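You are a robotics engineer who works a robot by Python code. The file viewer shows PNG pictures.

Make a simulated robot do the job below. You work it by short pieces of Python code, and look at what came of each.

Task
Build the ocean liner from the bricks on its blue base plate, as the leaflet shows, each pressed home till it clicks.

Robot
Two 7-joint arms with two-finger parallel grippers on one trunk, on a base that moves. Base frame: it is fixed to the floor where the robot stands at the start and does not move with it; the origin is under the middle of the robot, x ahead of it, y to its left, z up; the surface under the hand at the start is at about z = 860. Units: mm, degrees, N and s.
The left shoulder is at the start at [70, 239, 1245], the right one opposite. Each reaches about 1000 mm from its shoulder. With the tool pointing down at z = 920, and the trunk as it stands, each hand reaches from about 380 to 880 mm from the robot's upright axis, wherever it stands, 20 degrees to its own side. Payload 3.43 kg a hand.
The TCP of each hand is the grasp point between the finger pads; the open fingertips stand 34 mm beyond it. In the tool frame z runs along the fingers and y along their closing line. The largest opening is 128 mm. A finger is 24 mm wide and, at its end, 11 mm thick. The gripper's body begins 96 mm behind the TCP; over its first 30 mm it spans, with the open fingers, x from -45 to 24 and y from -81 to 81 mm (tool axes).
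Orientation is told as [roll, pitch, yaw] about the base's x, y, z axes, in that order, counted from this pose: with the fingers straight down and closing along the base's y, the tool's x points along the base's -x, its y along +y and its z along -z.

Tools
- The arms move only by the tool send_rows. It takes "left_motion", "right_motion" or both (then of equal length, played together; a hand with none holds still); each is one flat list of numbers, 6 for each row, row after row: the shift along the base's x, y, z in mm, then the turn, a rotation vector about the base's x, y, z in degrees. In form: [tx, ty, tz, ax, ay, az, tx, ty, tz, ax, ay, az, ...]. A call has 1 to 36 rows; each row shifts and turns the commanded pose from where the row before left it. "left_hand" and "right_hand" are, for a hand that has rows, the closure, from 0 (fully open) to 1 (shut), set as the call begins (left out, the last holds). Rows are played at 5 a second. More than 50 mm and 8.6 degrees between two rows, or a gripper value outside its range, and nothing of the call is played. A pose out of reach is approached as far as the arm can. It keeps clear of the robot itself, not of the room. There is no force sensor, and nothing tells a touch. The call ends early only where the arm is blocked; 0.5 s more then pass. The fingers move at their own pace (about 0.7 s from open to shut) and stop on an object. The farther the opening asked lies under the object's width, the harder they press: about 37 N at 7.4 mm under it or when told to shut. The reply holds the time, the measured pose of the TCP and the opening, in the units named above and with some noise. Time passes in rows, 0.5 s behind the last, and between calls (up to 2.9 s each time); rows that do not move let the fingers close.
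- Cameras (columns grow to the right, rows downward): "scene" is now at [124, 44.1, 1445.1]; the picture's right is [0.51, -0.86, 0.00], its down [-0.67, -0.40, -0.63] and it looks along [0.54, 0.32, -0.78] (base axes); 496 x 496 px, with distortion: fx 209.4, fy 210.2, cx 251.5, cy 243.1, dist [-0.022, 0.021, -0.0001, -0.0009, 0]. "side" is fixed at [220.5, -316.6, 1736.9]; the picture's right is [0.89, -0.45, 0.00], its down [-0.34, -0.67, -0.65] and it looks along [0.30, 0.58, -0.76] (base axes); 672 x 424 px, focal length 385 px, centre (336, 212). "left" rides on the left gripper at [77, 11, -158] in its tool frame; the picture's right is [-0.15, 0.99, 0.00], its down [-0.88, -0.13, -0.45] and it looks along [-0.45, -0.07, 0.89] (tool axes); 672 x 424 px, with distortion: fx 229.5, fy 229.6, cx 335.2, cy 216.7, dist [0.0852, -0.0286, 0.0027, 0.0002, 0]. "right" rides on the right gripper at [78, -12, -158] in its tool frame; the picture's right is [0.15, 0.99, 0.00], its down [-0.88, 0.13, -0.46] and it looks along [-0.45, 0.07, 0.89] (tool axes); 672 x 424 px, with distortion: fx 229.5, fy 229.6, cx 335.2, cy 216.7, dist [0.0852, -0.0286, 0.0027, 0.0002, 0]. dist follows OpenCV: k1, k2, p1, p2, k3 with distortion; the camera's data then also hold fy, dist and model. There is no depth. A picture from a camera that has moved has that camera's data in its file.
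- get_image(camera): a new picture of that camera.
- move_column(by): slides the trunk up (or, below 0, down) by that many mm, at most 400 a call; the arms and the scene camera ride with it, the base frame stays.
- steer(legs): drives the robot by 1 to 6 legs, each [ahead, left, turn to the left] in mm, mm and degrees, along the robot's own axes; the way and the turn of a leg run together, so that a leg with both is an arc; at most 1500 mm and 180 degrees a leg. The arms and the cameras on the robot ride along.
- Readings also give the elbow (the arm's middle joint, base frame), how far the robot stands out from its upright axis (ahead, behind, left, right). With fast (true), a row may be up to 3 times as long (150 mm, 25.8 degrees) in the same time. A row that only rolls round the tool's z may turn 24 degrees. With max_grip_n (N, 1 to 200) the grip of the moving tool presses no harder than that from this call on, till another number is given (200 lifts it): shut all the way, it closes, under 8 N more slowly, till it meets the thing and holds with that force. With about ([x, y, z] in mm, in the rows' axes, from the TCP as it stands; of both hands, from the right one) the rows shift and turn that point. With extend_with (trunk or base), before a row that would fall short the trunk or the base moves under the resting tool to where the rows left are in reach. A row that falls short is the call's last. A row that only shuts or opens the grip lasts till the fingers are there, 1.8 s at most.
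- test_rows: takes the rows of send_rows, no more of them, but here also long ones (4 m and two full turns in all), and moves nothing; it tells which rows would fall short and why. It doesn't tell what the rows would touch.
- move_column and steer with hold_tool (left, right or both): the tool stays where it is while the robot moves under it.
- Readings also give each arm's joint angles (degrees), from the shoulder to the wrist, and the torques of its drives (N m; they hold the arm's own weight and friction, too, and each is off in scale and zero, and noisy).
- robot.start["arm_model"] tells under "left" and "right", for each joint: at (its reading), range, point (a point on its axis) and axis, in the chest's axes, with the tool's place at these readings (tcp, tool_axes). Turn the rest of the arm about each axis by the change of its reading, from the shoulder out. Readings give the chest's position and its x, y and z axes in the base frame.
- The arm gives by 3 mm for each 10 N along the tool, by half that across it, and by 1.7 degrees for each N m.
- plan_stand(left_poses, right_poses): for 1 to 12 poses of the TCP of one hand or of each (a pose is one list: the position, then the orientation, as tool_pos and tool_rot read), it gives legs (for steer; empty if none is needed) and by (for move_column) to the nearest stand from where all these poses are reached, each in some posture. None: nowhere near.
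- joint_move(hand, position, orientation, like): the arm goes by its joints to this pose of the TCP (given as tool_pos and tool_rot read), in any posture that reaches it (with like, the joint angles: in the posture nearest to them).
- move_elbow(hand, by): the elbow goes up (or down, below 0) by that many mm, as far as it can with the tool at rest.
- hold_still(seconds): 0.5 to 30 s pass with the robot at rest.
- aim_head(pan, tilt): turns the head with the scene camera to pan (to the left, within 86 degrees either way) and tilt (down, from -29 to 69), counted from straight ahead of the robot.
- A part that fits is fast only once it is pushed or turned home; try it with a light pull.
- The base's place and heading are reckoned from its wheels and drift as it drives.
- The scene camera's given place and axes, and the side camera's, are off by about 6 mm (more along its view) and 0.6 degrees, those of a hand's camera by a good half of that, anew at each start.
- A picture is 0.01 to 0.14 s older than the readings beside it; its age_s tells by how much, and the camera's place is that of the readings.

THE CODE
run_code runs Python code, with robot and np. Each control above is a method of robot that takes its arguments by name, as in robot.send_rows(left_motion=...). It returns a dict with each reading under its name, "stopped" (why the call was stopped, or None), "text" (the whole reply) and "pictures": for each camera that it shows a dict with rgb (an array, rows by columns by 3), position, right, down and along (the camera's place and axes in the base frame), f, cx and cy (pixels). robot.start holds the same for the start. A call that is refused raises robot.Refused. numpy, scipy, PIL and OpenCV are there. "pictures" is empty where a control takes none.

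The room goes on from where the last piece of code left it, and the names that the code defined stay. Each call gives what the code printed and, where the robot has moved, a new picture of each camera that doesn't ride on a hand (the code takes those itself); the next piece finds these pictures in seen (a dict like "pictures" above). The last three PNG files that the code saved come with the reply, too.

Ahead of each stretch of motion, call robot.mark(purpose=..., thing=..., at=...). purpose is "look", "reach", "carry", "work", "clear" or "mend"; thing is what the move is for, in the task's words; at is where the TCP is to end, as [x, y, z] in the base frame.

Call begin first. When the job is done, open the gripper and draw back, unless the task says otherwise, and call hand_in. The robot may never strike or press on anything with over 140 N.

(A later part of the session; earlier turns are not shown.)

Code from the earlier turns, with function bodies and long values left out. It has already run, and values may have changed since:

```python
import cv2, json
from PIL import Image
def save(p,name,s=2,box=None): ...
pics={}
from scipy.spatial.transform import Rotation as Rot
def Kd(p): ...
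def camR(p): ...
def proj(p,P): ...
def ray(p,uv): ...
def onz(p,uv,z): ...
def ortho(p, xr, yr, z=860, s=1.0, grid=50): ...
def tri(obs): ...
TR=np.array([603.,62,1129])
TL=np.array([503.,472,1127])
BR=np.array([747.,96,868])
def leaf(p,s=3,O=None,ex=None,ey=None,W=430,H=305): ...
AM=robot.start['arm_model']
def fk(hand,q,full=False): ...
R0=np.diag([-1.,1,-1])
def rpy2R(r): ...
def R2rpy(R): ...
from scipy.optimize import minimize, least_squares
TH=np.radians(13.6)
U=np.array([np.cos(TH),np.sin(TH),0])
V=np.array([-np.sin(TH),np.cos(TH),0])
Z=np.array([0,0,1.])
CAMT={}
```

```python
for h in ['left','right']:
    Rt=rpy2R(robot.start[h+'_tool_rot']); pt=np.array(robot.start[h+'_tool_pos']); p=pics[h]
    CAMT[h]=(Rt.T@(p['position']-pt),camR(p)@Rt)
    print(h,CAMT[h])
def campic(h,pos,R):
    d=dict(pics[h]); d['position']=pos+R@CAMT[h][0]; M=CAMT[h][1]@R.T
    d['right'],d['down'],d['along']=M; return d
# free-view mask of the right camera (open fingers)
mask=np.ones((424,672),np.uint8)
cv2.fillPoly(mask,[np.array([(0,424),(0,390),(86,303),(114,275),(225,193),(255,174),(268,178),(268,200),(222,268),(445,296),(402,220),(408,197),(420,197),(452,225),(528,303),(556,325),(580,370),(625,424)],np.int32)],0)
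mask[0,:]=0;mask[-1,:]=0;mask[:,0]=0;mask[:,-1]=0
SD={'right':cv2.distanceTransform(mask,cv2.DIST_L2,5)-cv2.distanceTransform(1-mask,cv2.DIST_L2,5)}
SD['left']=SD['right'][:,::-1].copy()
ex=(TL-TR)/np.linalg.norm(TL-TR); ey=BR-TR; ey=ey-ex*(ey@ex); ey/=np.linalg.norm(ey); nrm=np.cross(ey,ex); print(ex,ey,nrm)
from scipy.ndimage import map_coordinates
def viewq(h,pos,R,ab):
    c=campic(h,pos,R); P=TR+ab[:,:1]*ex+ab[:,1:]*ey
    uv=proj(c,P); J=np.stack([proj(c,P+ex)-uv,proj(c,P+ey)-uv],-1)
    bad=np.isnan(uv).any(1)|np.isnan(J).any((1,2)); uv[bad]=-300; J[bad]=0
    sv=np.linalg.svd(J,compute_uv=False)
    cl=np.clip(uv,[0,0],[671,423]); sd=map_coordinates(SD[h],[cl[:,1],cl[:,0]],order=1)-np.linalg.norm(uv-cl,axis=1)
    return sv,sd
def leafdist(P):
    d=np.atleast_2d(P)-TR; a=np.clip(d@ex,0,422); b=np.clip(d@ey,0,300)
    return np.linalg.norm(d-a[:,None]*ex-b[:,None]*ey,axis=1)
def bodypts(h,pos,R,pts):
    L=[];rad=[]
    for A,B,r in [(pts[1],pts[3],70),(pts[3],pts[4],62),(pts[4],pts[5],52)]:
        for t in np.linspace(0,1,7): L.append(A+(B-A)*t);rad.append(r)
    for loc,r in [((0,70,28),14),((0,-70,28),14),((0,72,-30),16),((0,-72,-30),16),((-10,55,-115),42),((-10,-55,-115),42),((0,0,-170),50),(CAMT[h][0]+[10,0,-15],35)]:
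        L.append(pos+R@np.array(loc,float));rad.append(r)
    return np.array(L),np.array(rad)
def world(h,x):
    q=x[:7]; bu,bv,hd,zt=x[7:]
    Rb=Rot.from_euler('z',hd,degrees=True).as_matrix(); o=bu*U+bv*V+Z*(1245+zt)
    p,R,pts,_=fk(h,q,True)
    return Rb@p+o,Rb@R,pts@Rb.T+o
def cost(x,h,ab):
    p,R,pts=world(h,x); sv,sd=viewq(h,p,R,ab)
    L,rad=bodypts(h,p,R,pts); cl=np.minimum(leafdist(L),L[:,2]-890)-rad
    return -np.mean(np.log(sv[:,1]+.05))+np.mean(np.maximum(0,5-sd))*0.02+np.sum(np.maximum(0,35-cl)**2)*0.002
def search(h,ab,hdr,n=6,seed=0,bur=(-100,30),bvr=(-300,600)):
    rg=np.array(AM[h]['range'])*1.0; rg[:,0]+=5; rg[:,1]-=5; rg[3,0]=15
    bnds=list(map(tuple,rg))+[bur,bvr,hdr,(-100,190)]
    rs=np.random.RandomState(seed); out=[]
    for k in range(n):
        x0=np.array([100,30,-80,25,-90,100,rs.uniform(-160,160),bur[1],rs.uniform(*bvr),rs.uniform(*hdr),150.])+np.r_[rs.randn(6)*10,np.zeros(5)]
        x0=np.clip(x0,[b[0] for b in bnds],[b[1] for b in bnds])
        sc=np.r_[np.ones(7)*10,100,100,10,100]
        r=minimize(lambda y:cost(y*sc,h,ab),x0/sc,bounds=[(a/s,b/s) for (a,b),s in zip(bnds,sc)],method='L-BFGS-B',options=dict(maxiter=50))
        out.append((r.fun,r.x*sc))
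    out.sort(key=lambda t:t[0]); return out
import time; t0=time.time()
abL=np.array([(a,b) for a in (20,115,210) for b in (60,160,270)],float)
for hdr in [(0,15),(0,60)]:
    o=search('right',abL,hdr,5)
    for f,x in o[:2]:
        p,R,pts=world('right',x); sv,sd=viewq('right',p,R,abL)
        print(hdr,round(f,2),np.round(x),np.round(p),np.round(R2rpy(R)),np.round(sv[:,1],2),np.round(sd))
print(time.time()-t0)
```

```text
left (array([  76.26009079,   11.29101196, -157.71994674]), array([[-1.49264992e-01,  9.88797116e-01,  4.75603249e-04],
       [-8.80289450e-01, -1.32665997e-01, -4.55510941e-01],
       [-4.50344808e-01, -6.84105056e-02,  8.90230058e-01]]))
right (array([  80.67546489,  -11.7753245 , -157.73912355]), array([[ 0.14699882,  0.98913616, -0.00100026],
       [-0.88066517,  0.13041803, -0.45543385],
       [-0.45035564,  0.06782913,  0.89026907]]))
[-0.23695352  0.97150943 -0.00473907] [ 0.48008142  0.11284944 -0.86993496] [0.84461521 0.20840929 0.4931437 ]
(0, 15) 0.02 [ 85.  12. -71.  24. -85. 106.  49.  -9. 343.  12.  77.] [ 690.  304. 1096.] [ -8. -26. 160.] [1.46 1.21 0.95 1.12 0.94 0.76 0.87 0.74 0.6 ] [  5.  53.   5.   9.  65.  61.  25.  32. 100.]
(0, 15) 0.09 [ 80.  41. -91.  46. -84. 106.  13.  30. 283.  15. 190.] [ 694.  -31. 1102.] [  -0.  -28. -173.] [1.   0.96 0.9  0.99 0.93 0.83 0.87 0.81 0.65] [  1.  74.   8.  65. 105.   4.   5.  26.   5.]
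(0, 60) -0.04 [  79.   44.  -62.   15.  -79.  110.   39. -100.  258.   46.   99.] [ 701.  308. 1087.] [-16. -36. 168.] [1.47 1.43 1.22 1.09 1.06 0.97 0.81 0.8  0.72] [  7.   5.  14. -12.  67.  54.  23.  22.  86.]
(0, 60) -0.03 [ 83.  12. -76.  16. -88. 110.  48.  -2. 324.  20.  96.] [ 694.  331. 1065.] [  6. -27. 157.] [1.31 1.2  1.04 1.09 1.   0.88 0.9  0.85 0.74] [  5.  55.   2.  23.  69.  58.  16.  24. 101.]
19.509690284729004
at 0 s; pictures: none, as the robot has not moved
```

```python
def search2(h,ab,stand,zr,n=4,seed=0,q7=(-20,120),x00=None):
    rg=np.array(AM[h]['range'])*1.0; rg[:,0]+=6; rg[:,1]-=6; rg[3,0]=18
    bnds=list(map(tuple,rg))+[zr]
    rs=np.random.RandomState(seed); out=[]
    sc=np.r_[np.ones(7)*10,100]
    full=lambda y:np.r_[(y*sc)[:7],stand,(y*sc)[7]]
    for k in range(n):
        x0=np.array([85,15,-75,25,-85,105,rs.uniform(*q7),np.mean(zr)])+np.r_[rs.randn(6)*6,0,0]
        x0=np.clip(x0,[b[0] for b in bnds],[b[1] for b in bnds])
        r=minimize(lambda y:cost(full(y),h,ab),x0/sc,bounds=[(a/s,b/s) for (a,b),s in zip(bnds,sc)],method='L-BFGS-B',options=dict(maxiter=70))
        out.append((r.fun,full(r.x)))
    out.sort(key=lambda t:t[0]); return out
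stand=(25,340,13.6)
for nm,aa,bb in [('L',(20,115,210),(60,160,270)),('R',(210,310,405),(60,160,270)),('Llow',(20,115,210),(150,210,285)),('Rlow',(210,310,405),(150,210,285))]:
    ab=np.array([(a,b) for a in aa for b in bb],float)
    o=search2('right',ab,stand,(-50,190),5)
    for f,x in o[:2]:
        p,R,pts=world('right',x); sv,sd=viewq('right',p,R,ab)
        L,rad=bodypts('right',p,R,pts); cl=leafdist(L)-rad
        print(nm,round(f,2),np.round(x),np.round(p),np.round(R2rpy(R)),np.round(sv[:,1],2),np.round(sd),cl.min().round(),cl.argmin())
```

```text
L 0.02 [ 84.  27. -83.  26. -98. 109. -19.  25. 340.  14.  92.] [ 740.   63. 1064.] [  -5.  -21. -148.] [1.01 0.86 0.72 1.12 0.95 0.8  1.21 1.04 0.86] [ 3. 15. 92. 18. 62. 56.  5. 77.  5.] 35.0 22
L 0.1 [ 83.  23. -90.  49. -79. 109.  41.  25. 340.  14. 163.] [ 661.  241. 1117.] [  6. -28. 179.] [0.93 0.89 0.85 0.9  0.86 0.83 0.87 0.84 0.82] [21. 84. 28. 22. 73. 38. 35. 45. 47.] 33.0 21
R 0.1 [ 84.  17. -78.  34. -88. 109.  -9.  25. 340.  14.  35.] [ 711.  272. 1023.] [ -18.  -15. -137.] [1.08 0.91 0.72 1.16 0.95 0.77 1.2  1.   0.8 ] [-36.  24.  79.  27.  41.  88.   5.  89.  26.] 33.0 22
R 0.13 [ 86.   8. -74.  34. -82. 100. 106.  25. 340.  14.  27.] [ 699.  426. 1056.] [ 11. -20. 113.] [1.78 1.31 0.86 1.09 0.92 0.6  0.67 0.56 0.43] [ 5. 60.  3. 28. 28. 97.  4. 24. 66.] 37.0 21
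Llow -0.07 [ 88.  15. -78.  19. -69. 109.  44.  25. 340.  14.   2.] [ 720.  306. 1051.] [-16. -33. 165.] [1.51 1.42 1.25 1.1  1.04 0.93 0.82 0.76 0.68] [ 5. 14. 27. 25. 70. 85. 15. 27. 85.] 34.0 21
Llow 0.06 [ 84.  20. -80.  22. -97. 109.  -2.  25. 340.  14.  24.] [742. 150. 999.] [  -4.  -21. -161.] [0.95 0.87 0.77 0.98 0.9  0.8  1.01 0.93 0.83] [ 8. 42. 52. 16.  7. 45.  5. 37. 75.] 34.0 22
Rlow -0.03 [ 87.   9. -86.  32. -99. 107.  -7.  25. 340.  14.  12.] [ 730.  310. 1007.] [   2.  -17. -137.] [0.91 0.81 0.65 1.17 1.01 0.81 1.46 1.24 0.99] [ 5. 31. 50.  6. 30. 63.  5. 67. 41.] 34.0 22
Rlow 0.02 [ 86.   6. -76.  35. -86.  93.  99.  25. 340.  14.   0.] [ 711.  465. 1019.] [  1. -18. 124.] [1.73 1.36 0.98 1.19 0.98 0.71 0.77 0.66 0.51] [ 5. 48.  5. 43. 47. 80.  7. 12. 49.] 34.0 21
at 0 s; pictures: none, as the robot has not moved
```

```python
LOG=[]
ST={}
def upd(r):
    for k in r:
        if k not in ('pictures','text'): ST[k]=r[k]
    LOG.append({k:v for k,v in r.items() if k not in ('pictures',)})
    return r
upd(robot.start)
def show(r=None):
    s=ST
    print('t',s['time_s'],'stopped',s['stopped'],'base',s['robot x, y, heading'],'chest',s['chest position'])
    for h in ['left','right']:
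        print(' ',h,s[h+'_tool_pos'],s[h+'_tool_rot'],'open',s[h+'_opening'],'q',s[h+'_joint angles'],'elbow',s[h+'_elbow'])
def uv2xy(u,v,z=0): return u*U+v*V+z*Z
robot.mark(purpose='look',thing='leaflet',at=list(np.round(uv2xy(700,240,1110))))
r=upd(robot.move_column(by=125)); print(r['text'])
r=upd(robot.steer(legs=[[-14,338,13.6]])); print(r['text'])
```

```text
time_s: 2.1
left_tool_pos: [400.2, 544.2, 1268.3]
left_tool_rot: [-0.1, 0.1, 0.2]
left_opening: 128.2
left_joint angles: [12.7, 105.8, -3.3, 116.5, 108.1, -91.6, 24.6]
left_joint torques: [7.25, 22.07, 9.56, -1.99, 0.25, -0.05, 0.03]
left_elbow: [77.5, 653.5, 1486.3]
right_tool_pos: [673.7, 43.5, 1246.1]
right_tool_rot: [-0.1, 0.2, 0.0]
right_opening: 128.1
right_joint angles: [97.0, 4.8, -82.6, 68.4, -86.4, 99.9, -115.6]
right_joint torques: [32.25, -0.65, 13.16, 0.75, 0.15, 0.17, 0.44]
right_elbow: [494.0, -244.2, 1423.6]
trunk travel left (down, up): [-850.0, 90.0]
robot x, y, heading: [-1.7, 2.6, -0.0]
stands out: [726.0, 299.0, 736.0, 315.0]
chest position: [5.7, 2.7, 1366.9]
chest axes: [[1.0, 0.0, -0.0039], [0.0, 1.0, -0.0023], [0.0039, 0.0023, 1.0]]
head pan, tilt: [30.7, 50.7]
time_s: 5.0
left_tool_pos: [209.7, 956.4, 1267.7]
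left_tool_rot: [-0.2, 0.1, 13.4]
left_opening: 128.2
left_joint angles: [12.9, 105.8, -3.4, 116.4, 108.2, -91.7, 24.6]
left_joint torques: [6.83, 22.54, 9.94, -2.61, 0.33, 0.12, 0.01]
left_elbow: [-131.3, 986.5, 1481.7]
right_tool_pos: [590.4, 534.9, 1245.9]
right_tool_rot: [-0.1, 0.1, 13.3]
right_opening: 128.1
right_joint angles: [97.1, 4.7, -82.6, 68.4, -86.4, 100.0, -115.5]
right_joint torques: [32.15, 0.94, 13.41, -0.43, 0.09, 0.17, 0.22]
right_elbow: [484.1, 216.1, 1425.7]
trunk travel left (down, up): [-848.0, 92.0]
robot x, y, heading: [-48.9, 334.5, 13.2]
stands out: [725.0, 299.0, 737.0, 313.0]
chest position: [-50.1, 339.3, 1367.1]
chest axes: [[0.973, 0.2306, -0.0034], [-0.2306, 0.973, -0.0034], [0.0025, 0.0041, 1.0]]
head pan, tilt: [30.7, 50.7]
at 5 s; pictures: scene, side
```

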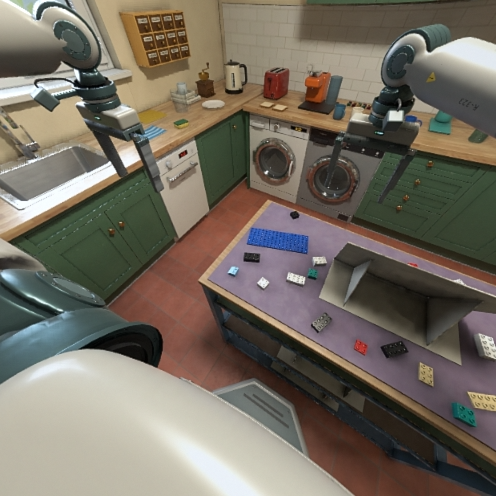

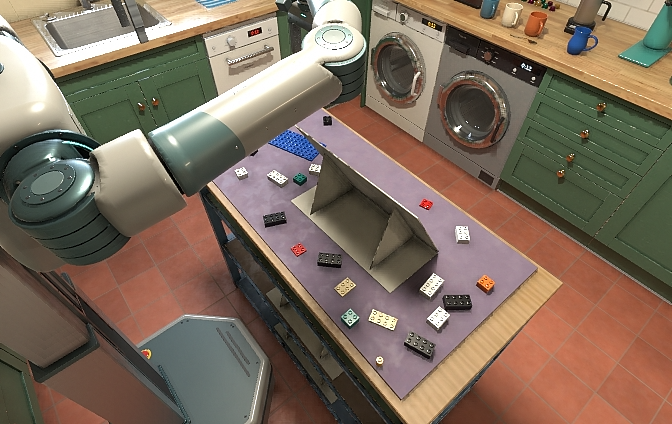

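```python
from scipy.spatial.transform import Slerp
PIC={}
def grab(c,name=None):
    p=robot.get_image(camera=c)['pictures'][c]
    p=dict(p)
    if c in('left','right'):
        p['tool_pos']=np.array(ST[c+'_tool_pos']);p['tool_R']=rpy2R(ST[c+'_tool_rot']);p['opening']=ST[c+'_opening']
    p['cam']=c
    if name: PIC[name]=p
    return p
def meas(h): return np.array(ST[h+'_tool_pos'],float),rpy2R(ST[h+'_tool_rot'])
CMD={h:meas(h) for h in('left','right')}
def mkrows(h,wps,step=45,astep=8,start=None,ease=True):
    """rows through the waypoints [(pos,R),...] from the commanded pose"""
    p0,Rr=CMD[h] if start is None else start
    P=[p0]+[np.array(w[0],float) for w in wps]; Rs=[Rr]+[w[1] for w in wps]
    L=[0]
    for i in range(1,len(P)):
        d=np.linalg.norm(P[i]-P[i-1])/step; a=np.degrees(Rot.from_matrix(Rs[i]@Rs[i-1].T).magnitude())/astep
        L.append(L[-1]+max(d,a,1e-6))
    L=np.array(L); n=max(1,int(np.ceil(L[-1]-1e-6)))
    if ease and n>=3:
        w=np.ones(n+1); w[0]=0.55; w[-1]=0.45; s=np.r_[0,np.cumsum(w)]/w.sum()*L[-1]
    else: s=np.linspace(0,L[-1],n+1)
    s=np.clip(s,0,L[-1]); sl=Slerp(L,Rot.from_matrix(Rs))(s)
    Q=np.stack([np.interp(s,L,np.array(P)[:,k]) for k in range(3)],1)
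    rows=np.c_[np.diff(Q,axis=0),np.degrees((sl[1:]*sl[:-1].inv()).as_rotvec())]
    return rows,(P[-1],Rs[-1]),Q,sl
def test(h,wps,**k):
    rows,end,Q,sl=mkrows(h,wps,**k)
    out=robot.test_rows(**{h+'_motion':[float(x) for x in rows[:36].ravel()]})
    print(len(rows),'rows:',out['text']); return out
def go(h,wps,hand=None,grip=None,tail=0,quiet=False,**k):
    rows,end,Q,sl=mkrows(h,wps,**k)
    if tail: rows=np.r_[rows,np.zeros((tail,6))]
    for i in range(0,len(rows),36):
        kw={h+'_motion':[float(x) for x in rows[i:i+36].ravel()]}
        if hand is not None: kw[h+'_hand']=float(hand)
        if grip is not None: kw['max_grip_n']=grip
        r=upd(robot.send_rows(**kw))
        if r['stopped']:
            print('STOPPED',r['stopped'],r['text']); CMD[h]=meas(h); return r
    CMD[h]=end
    if not quiet:
        p,R=meas(h); print('t',r['time_s'],h,'at',p,ST[h+'_tool_rot'],'err',np.round(p-end[0],1),np.round(np.degrees(Rot.from_matrix(R@end[1].T).as_rotvec()),1),'open',ST[h+'_opening'],'q',ST[h+'_joint angles'],'elbow',ST[h+'_elbow'])
    return r
a=grab('right','r1'); b=grab('left','l1'); PIC['scene1']=seen['scene'];PIC['side1']=seen['side']
save(a,'right.png'); save(b,'left.png')
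ab=np.array([(a_,b_) for a_ in (210,310,405) for b_ in (60,160,270)],float)
for u,v,z,rp in [(705,250,1100,(0,-25,190)),(705,250,1090,(0,-25,195)),(710,300,1080,(0,-25,185)),(710,260,1070,(0,-22,193))]:
    p=uv2xy(u,v,z);R=rpy2R(rp); sv,sd=viewq('right',p,R,ab); print(np.round(sv[:,1],2),np.round(sd),leafdist([p+R@[0,70,34],p+R@[0,-70,34]]))
W=[(uv2xy(705,330,1246),rpy2R((0,0,100))),(uv2xy(710,270,1200),rpy2R((0,-15,165))),(uv2xy(710,250,1090),rpy2R((0,-25,193)))]
test('right',W)
```

```text
[0.89 0.83 0.77 0.91 0.83 0.77 0.91 0.83 0.78] [-20.  41.  77.  40.  64.  70.  16.  30.  61.] [46.00335303 54.20415984]
[0.87 0.8  0.75 0.92 0.83 0.77 0.96 0.87 0.8 ] [-7. 28. 91. 31. 62. 75. 11. 28. 58.] [46.35704128 43.93579901]
[1.   0.91 0.83 0.96 0.87 0.81 0.93 0.85 0.79] [ 9. 73. 78. 18. 25. 79. 20. 54. 79.] [35.52922817 62.54969502]
[0.92 0.82 0.73 0.97 0.85 0.75 1.   0.87 0.77] [-10.  22.  96.   8.  46.  96.   7.  12.  83.] [39.82675667 41.6566533 ]
24 rows: right hand would fall short: row 8, 9, 10, 11, 12, 13, 14, 15, 16, 17, 18, 19, 20, 21, 22, 23, 24 (row 8: joint 7 at its end (1 is at the shoulder); short by 3.0 mm and 5.0 degrees; another posture of the arm reaches the last pose; with extend_with the robot looks for a place from which the rows are in reach)
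at 5 s; pictures: scene, side, right.png, left.png
```

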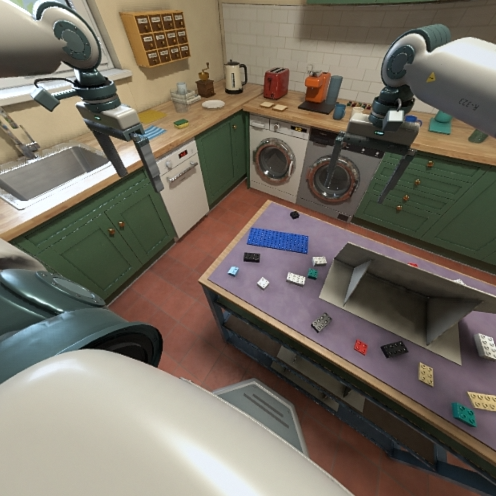

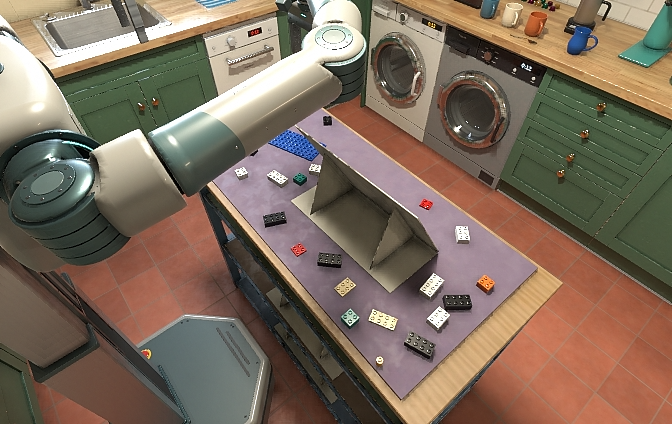

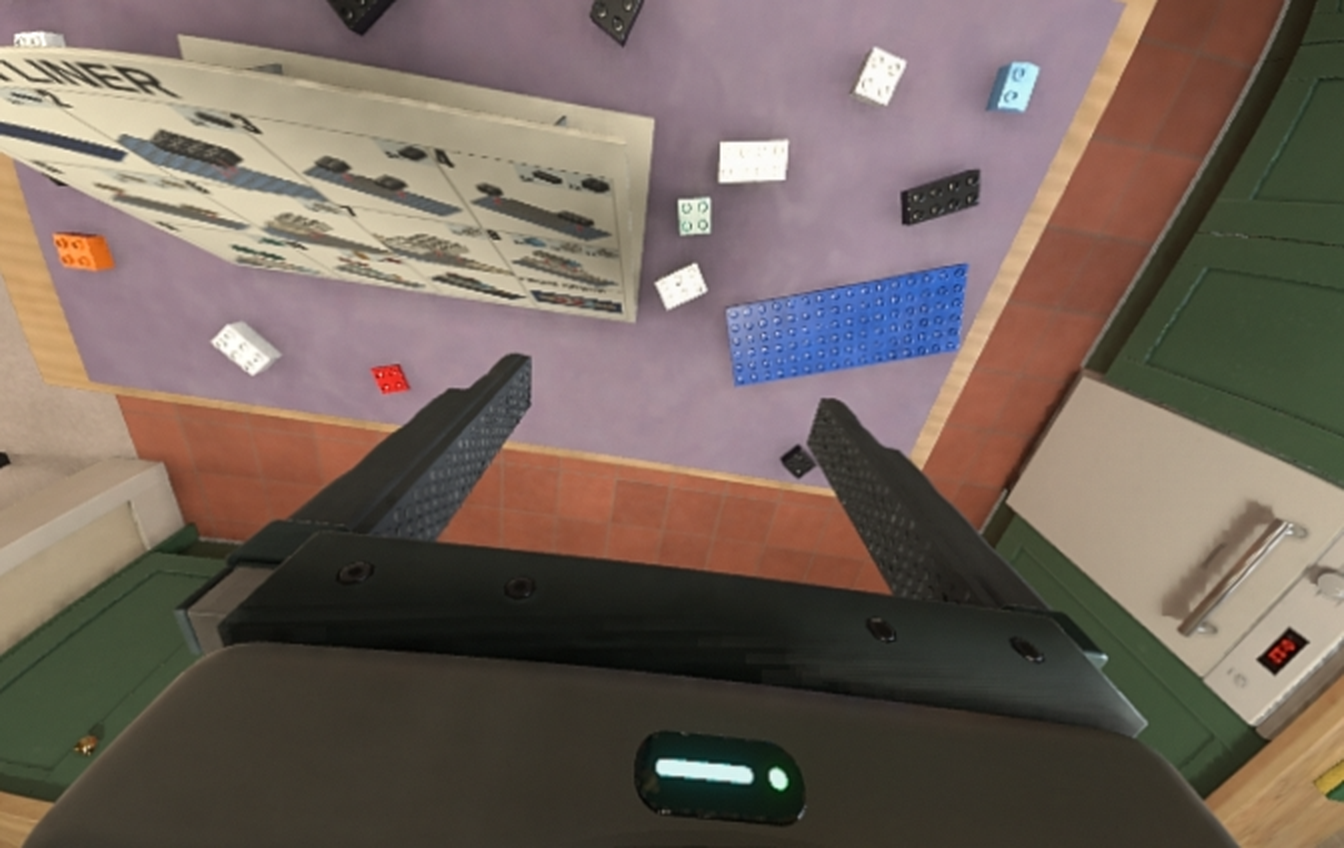

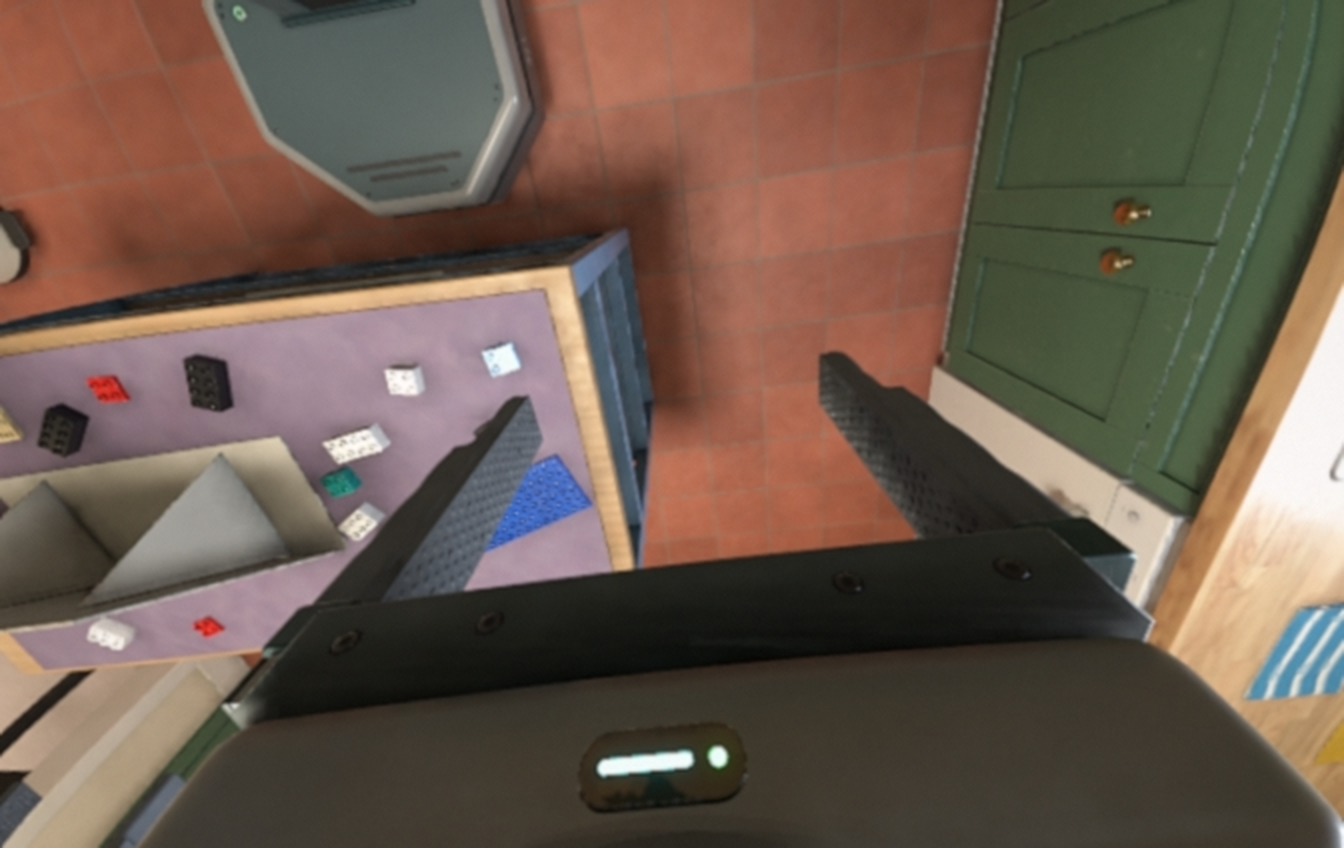

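```python
print(proj(PIC['r1'],np.array([TL,TL+300*ey])), (627/2,142/2),(635/2,321/2))
print(onz(PIC['r1'],[(627/2,142/2)],1127)@np.array([U,V]).T, onz(PIC['r1'],[(635/2,321/2)],868)@np.array([U,V]).T)
W=[(uv2xy(705,330,1246),rpy2R((0,0,-70))),(uv2xy(710,280,1205),rpy2R((0,-12,-140))),(uv2xy(712,260,1090),rpy2R((0,-24,-169)))]
test('right',W)
rows,end,Q,sl=mkrows('right',W)
for p,R in zip(Q,sl.as_matrix()): print(np.round(p),np.round(R2rpy(R)),np.round(leafdist([p+R@[0,70,34],p+R@[0,-70,34]])))
```

```text
[[310.57749031  67.17188106]
 [315.66259269 157.4722349 ]] (313.5, 71.0) (317.5, 160.5)
[[602.57702263 343.65598187]] [[753.64642995 344.54680151]]
25 rows: every row is in reach
[ 590.  535. 1246.] [-0.  0. 13.] [172. 131.]
[ 591.  532. 1246.] [-0.  0.  9.] [173. 127.]
[ 593.  528. 1246.] [-0.  0.  1.] [176. 120.]
[ 594.  523. 1246.] [-0.  0. -6.] [178. 115.]
[ 596.  519. 1246.] [ -0.   0. -14.] [180. 109.]
[ 598.  514. 1246.] [ -0.   0. -22.] [183. 105.]
[ 599.  510. 1246.] [ -0.   0. -30.] [185. 101.]
[ 601.  505. 1246.] [ -0.   0. -37.] [187.  98.]
[ 602.  501. 1246.] [ -0.   0. -45.] [188.  95.]
[ 604.  497. 1246.] [ -0.   0. -53.] [190.  94.]
[ 606.  492. 1246.] [ -0.   0. -61.] [192.  93.]
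[ 607.  488. 1246.] [ -0.   0. -68.] [194.  92.]
[ 609.  483. 1243.] [ -1.  -1. -76.] [192.  89.]
[ 611.  477. 1238.] [ -1.  -2. -83.] [189.  86.]
[ 613.  472. 1234.] [ -2.  -3. -91.] [185.  83.]
[ 614.  467. 1229.] [ -2.  -5. -99.] [180.  81.]
[ 616.  462. 1225.] [  -2.   -6. -106.] [174.  80.]
[ 618.  457. 1220.] [  -2.   -8. -114.] [167.  79.]
[ 620.  451. 1216.] [  -1.   -9. -122.] [160.  79.]
[ 622.  446. 1211.] [  -1.  -10. -129.] [151.  81.]
[ 624.  441. 1207.] [  -0.  -12. -137.] [143.  84.]
[ 625.  436. 1188.] [  -0.  -14. -144.] [125.  81.]
[ 627.  432. 1160.] [  -1.  -17. -151.] [103.  73.]
[ 629.  427. 1131.] [  -1.  -20. -158.] [80. 65.]
[ 630.  422. 1103.] [  -0.  -23. -166.] [58. 58.]
[ 631.  420. 1090.] [   0.  -24. -169.] [49. 55.]
at 5 s; pictures: scene, side
```

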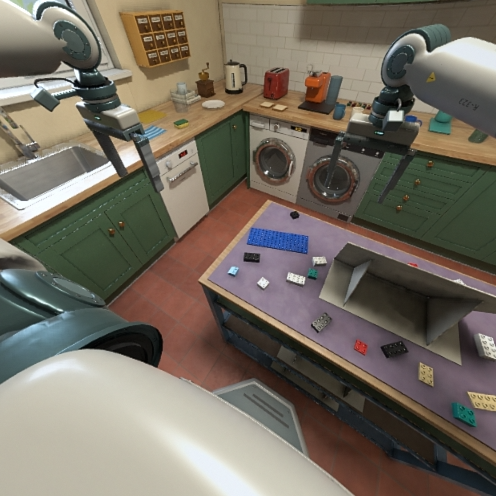

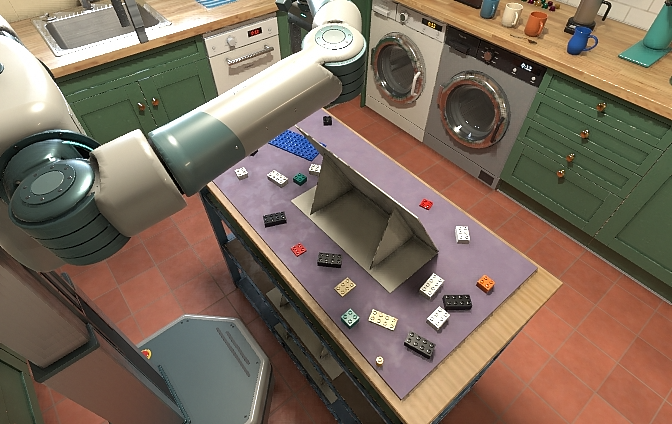

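```python
robot.mark(purpose='look',thing='leaflet',at=[631,420,1090])
go('right',W)
a=grab('right','leafA'); save(a,'right.png'); Image.fromarray(leaf(a,3.2)).save('leaf.png')
```

```text
t 11.3 right at [ 630.5  413.9 1087.8] [0.1, -24.2, -168.9] err [-0.4 -6.2 -2.2] [-0.1  0.2  0.1] open 128.1 q [87.2, 8.7, -95.3, 48.2, -72.1, 101.7, 42.6] elbow [491.2, 184.1, 1341.0]
at 11 s; pictures: scene, side, right.png, leaf.png
```

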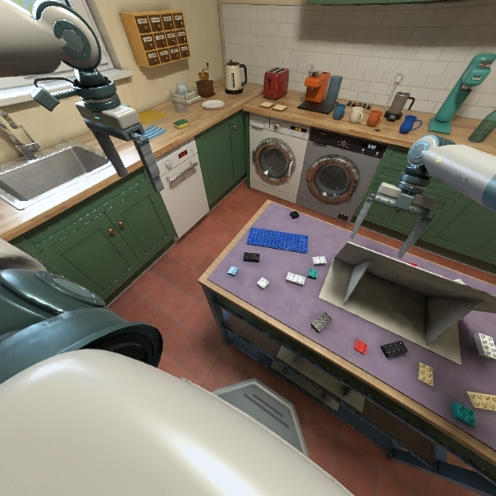

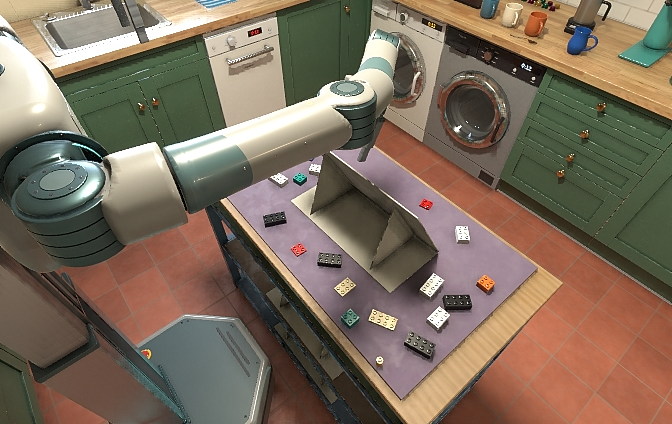

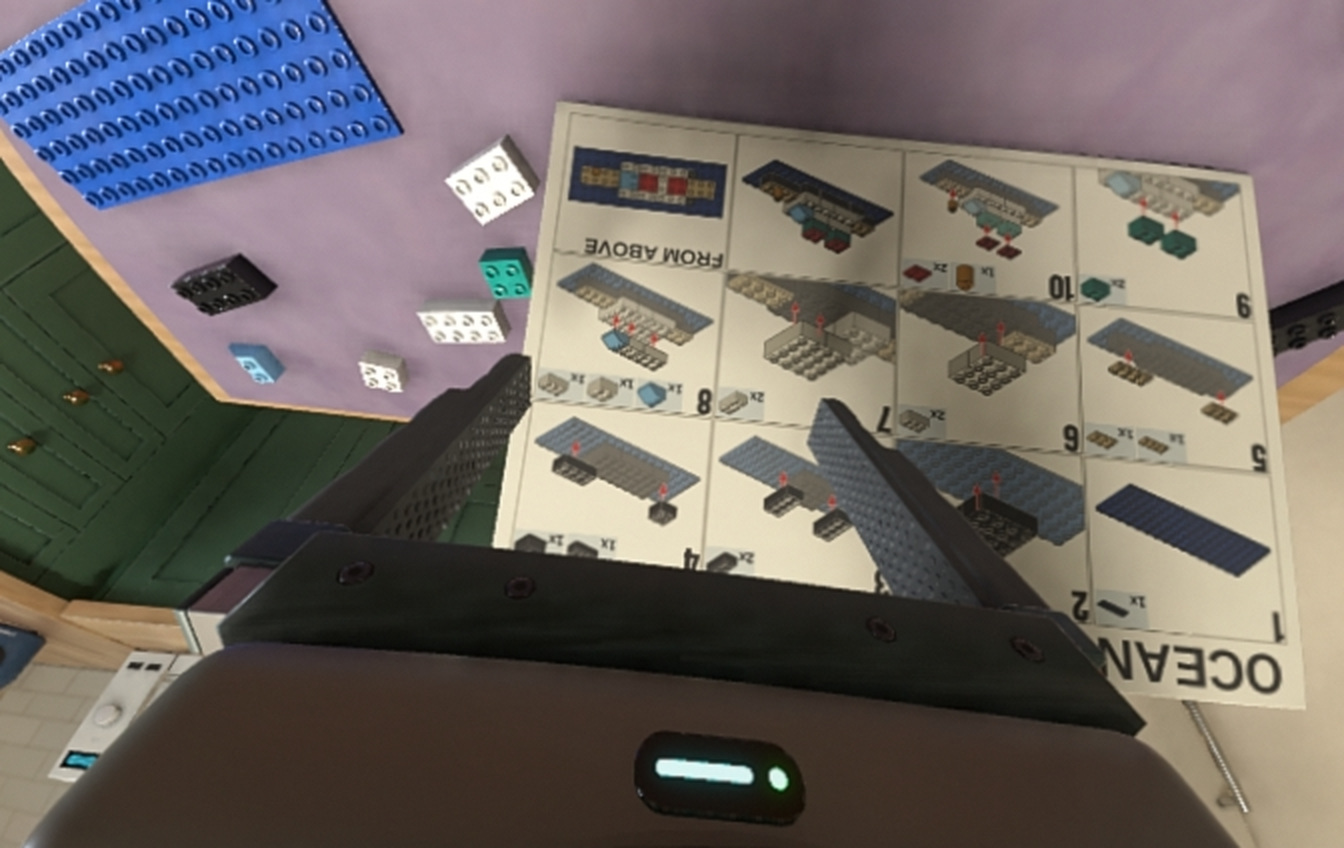

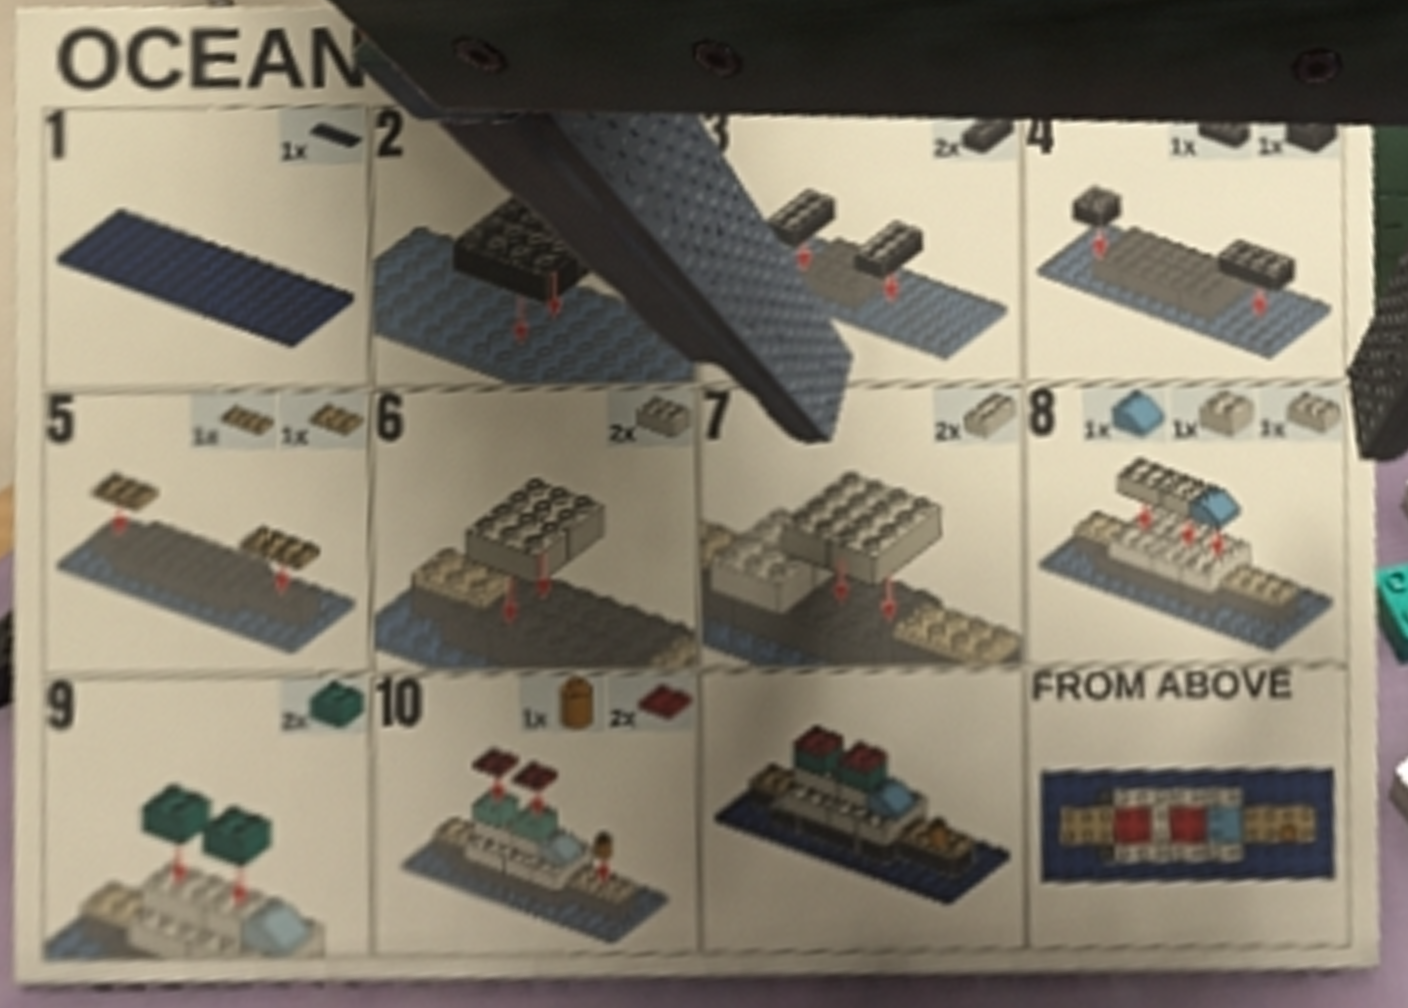

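```python
def grabN(c,n=8,name=None):
    ps=[grab(c) for i in range(n)]
    p=dict(ps[-1]); p['rgb']=np.clip(np.mean([q['rgb'].astype(np.float32) for q in ps],0)+.5,0,255).astype(np.uint8)
    p['f32']=np.mean([q['rgb'].astype(np.float32) for q in ps],0)
    for k in ['position','right','down','along']: p[k]=np.mean([q[k] for q in ps],0)
    p['sdpos']=np.std([q['position'] for q in ps],0); p['sdrgb']=np.mean(np.std([q['rgb'].astype(np.float32) for q in ps],0))
    if name: PIC[name]=p
    return p
a=grabN('right',10,'leafA2'); print(a['sdpos'],a['sdrgb'],a['position'],PIC['leafA']['position'])
def panel(p,box,s=10,sharp=1.0,gain=1.35):
    a_,b_=np.meshgrid(np.arange(box[0],box[2],1/s),np.arange(box[1],box[3],1/s))
    P=TR+a_[...,None]*ex+b_[...,None]*ey
    uv=np.nan_to_num(proj(p,P),nan=-10).astype(np.float32)
    src=p.get('f32',p['rgb'].astype(np.float32))
    src=src+sharp*(src-cv2.GaussianBlur(src,(0,0),1.0))
    im=cv2.remap(src,uv[...,0],uv[...,1],cv2.INTER_LANCZOS4)
    return np.clip(255*(np.clip(im*gain,0,255)/255)**0.8,0,255).astype(np.uint8)
Image.fromarray(panel(a,(205,195,415,290),7)).save('p1.png')
Image.fromarray(panel(a,(205,105,415,200),7)).save('p2.png')
Image.fromarray(panel(a,(205,20,415,115),7)).save('p3.png')
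```

```text
[0.00000000e+00 5.68434189e-14 2.27373675e-13] 3.985981 [ 762.5  451.3 1202.4] [ 762.5  451.3 1202.4]
at 11 s; pictures: p1.png, p2.png, p3.png
```

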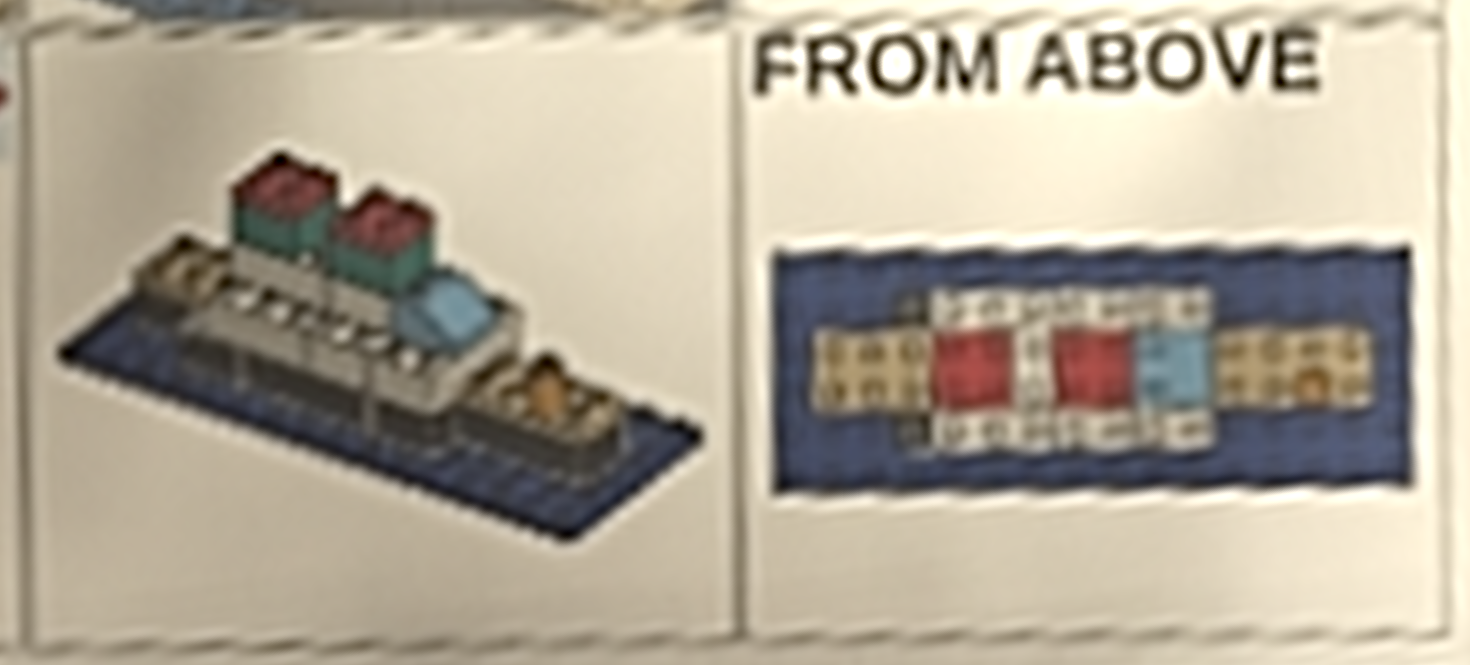

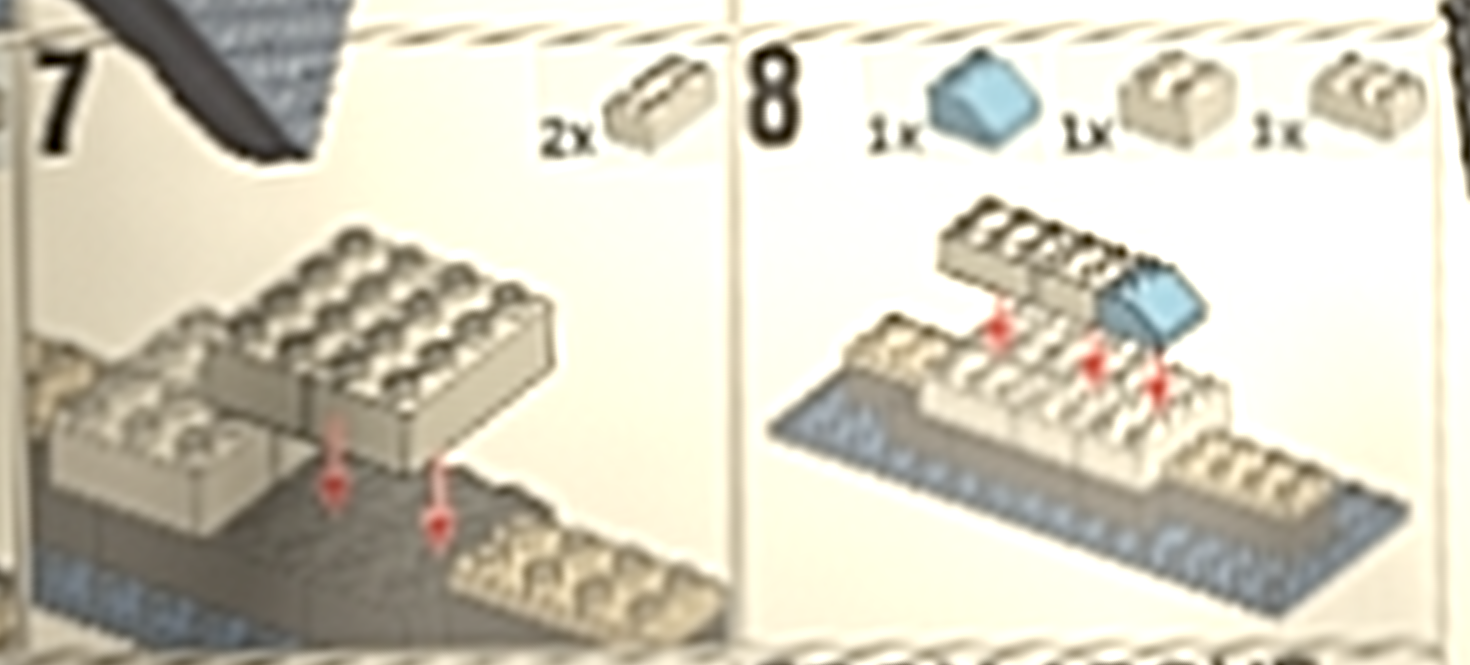

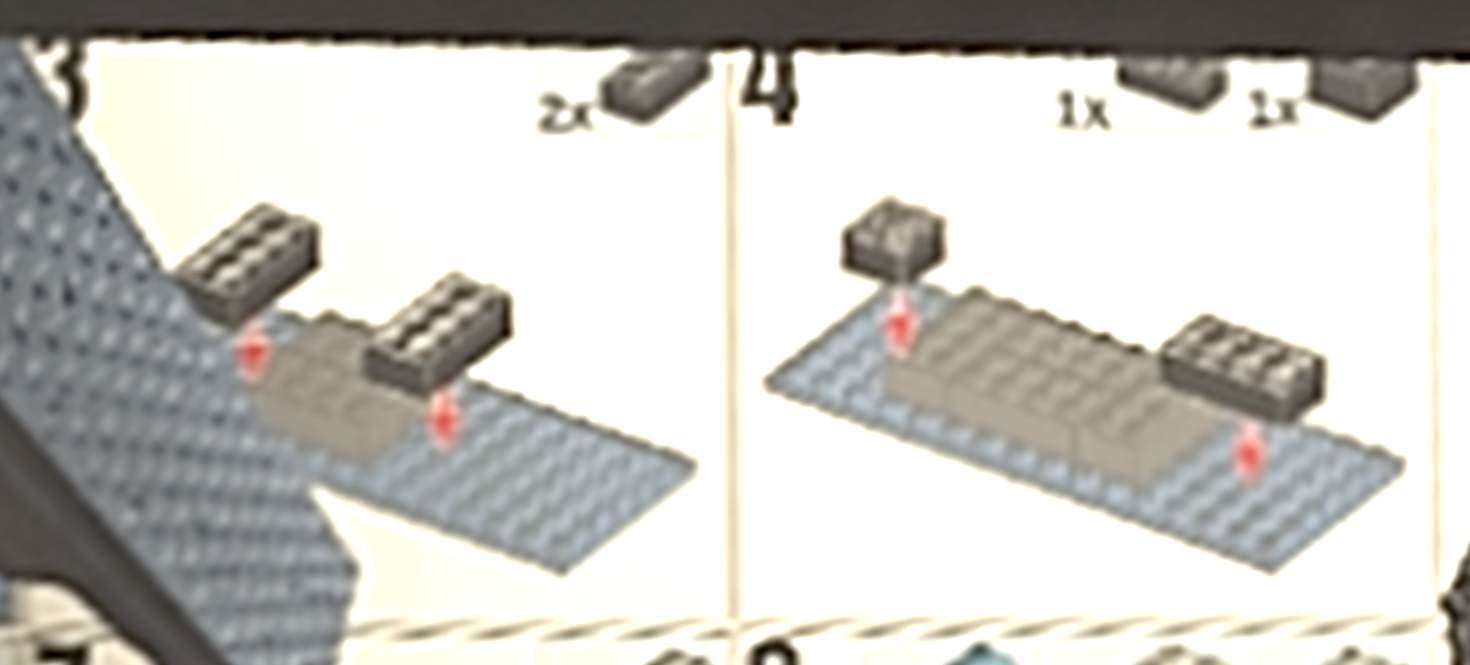

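```python
Image.fromarray(panel(a,(0,195,210,290),7,0.7,1.15)).save('p1.png')
Image.fromarray(panel(a,(0,105,210,200),7,0.7,1.15)).save('p2.png')
Image.fromarray(panel(a,(0,20,210,115),7,0.7,1.4)).save('p3.png')
```

```text
at 11 s; pictures: p1.png, p2.png, p3.png
```

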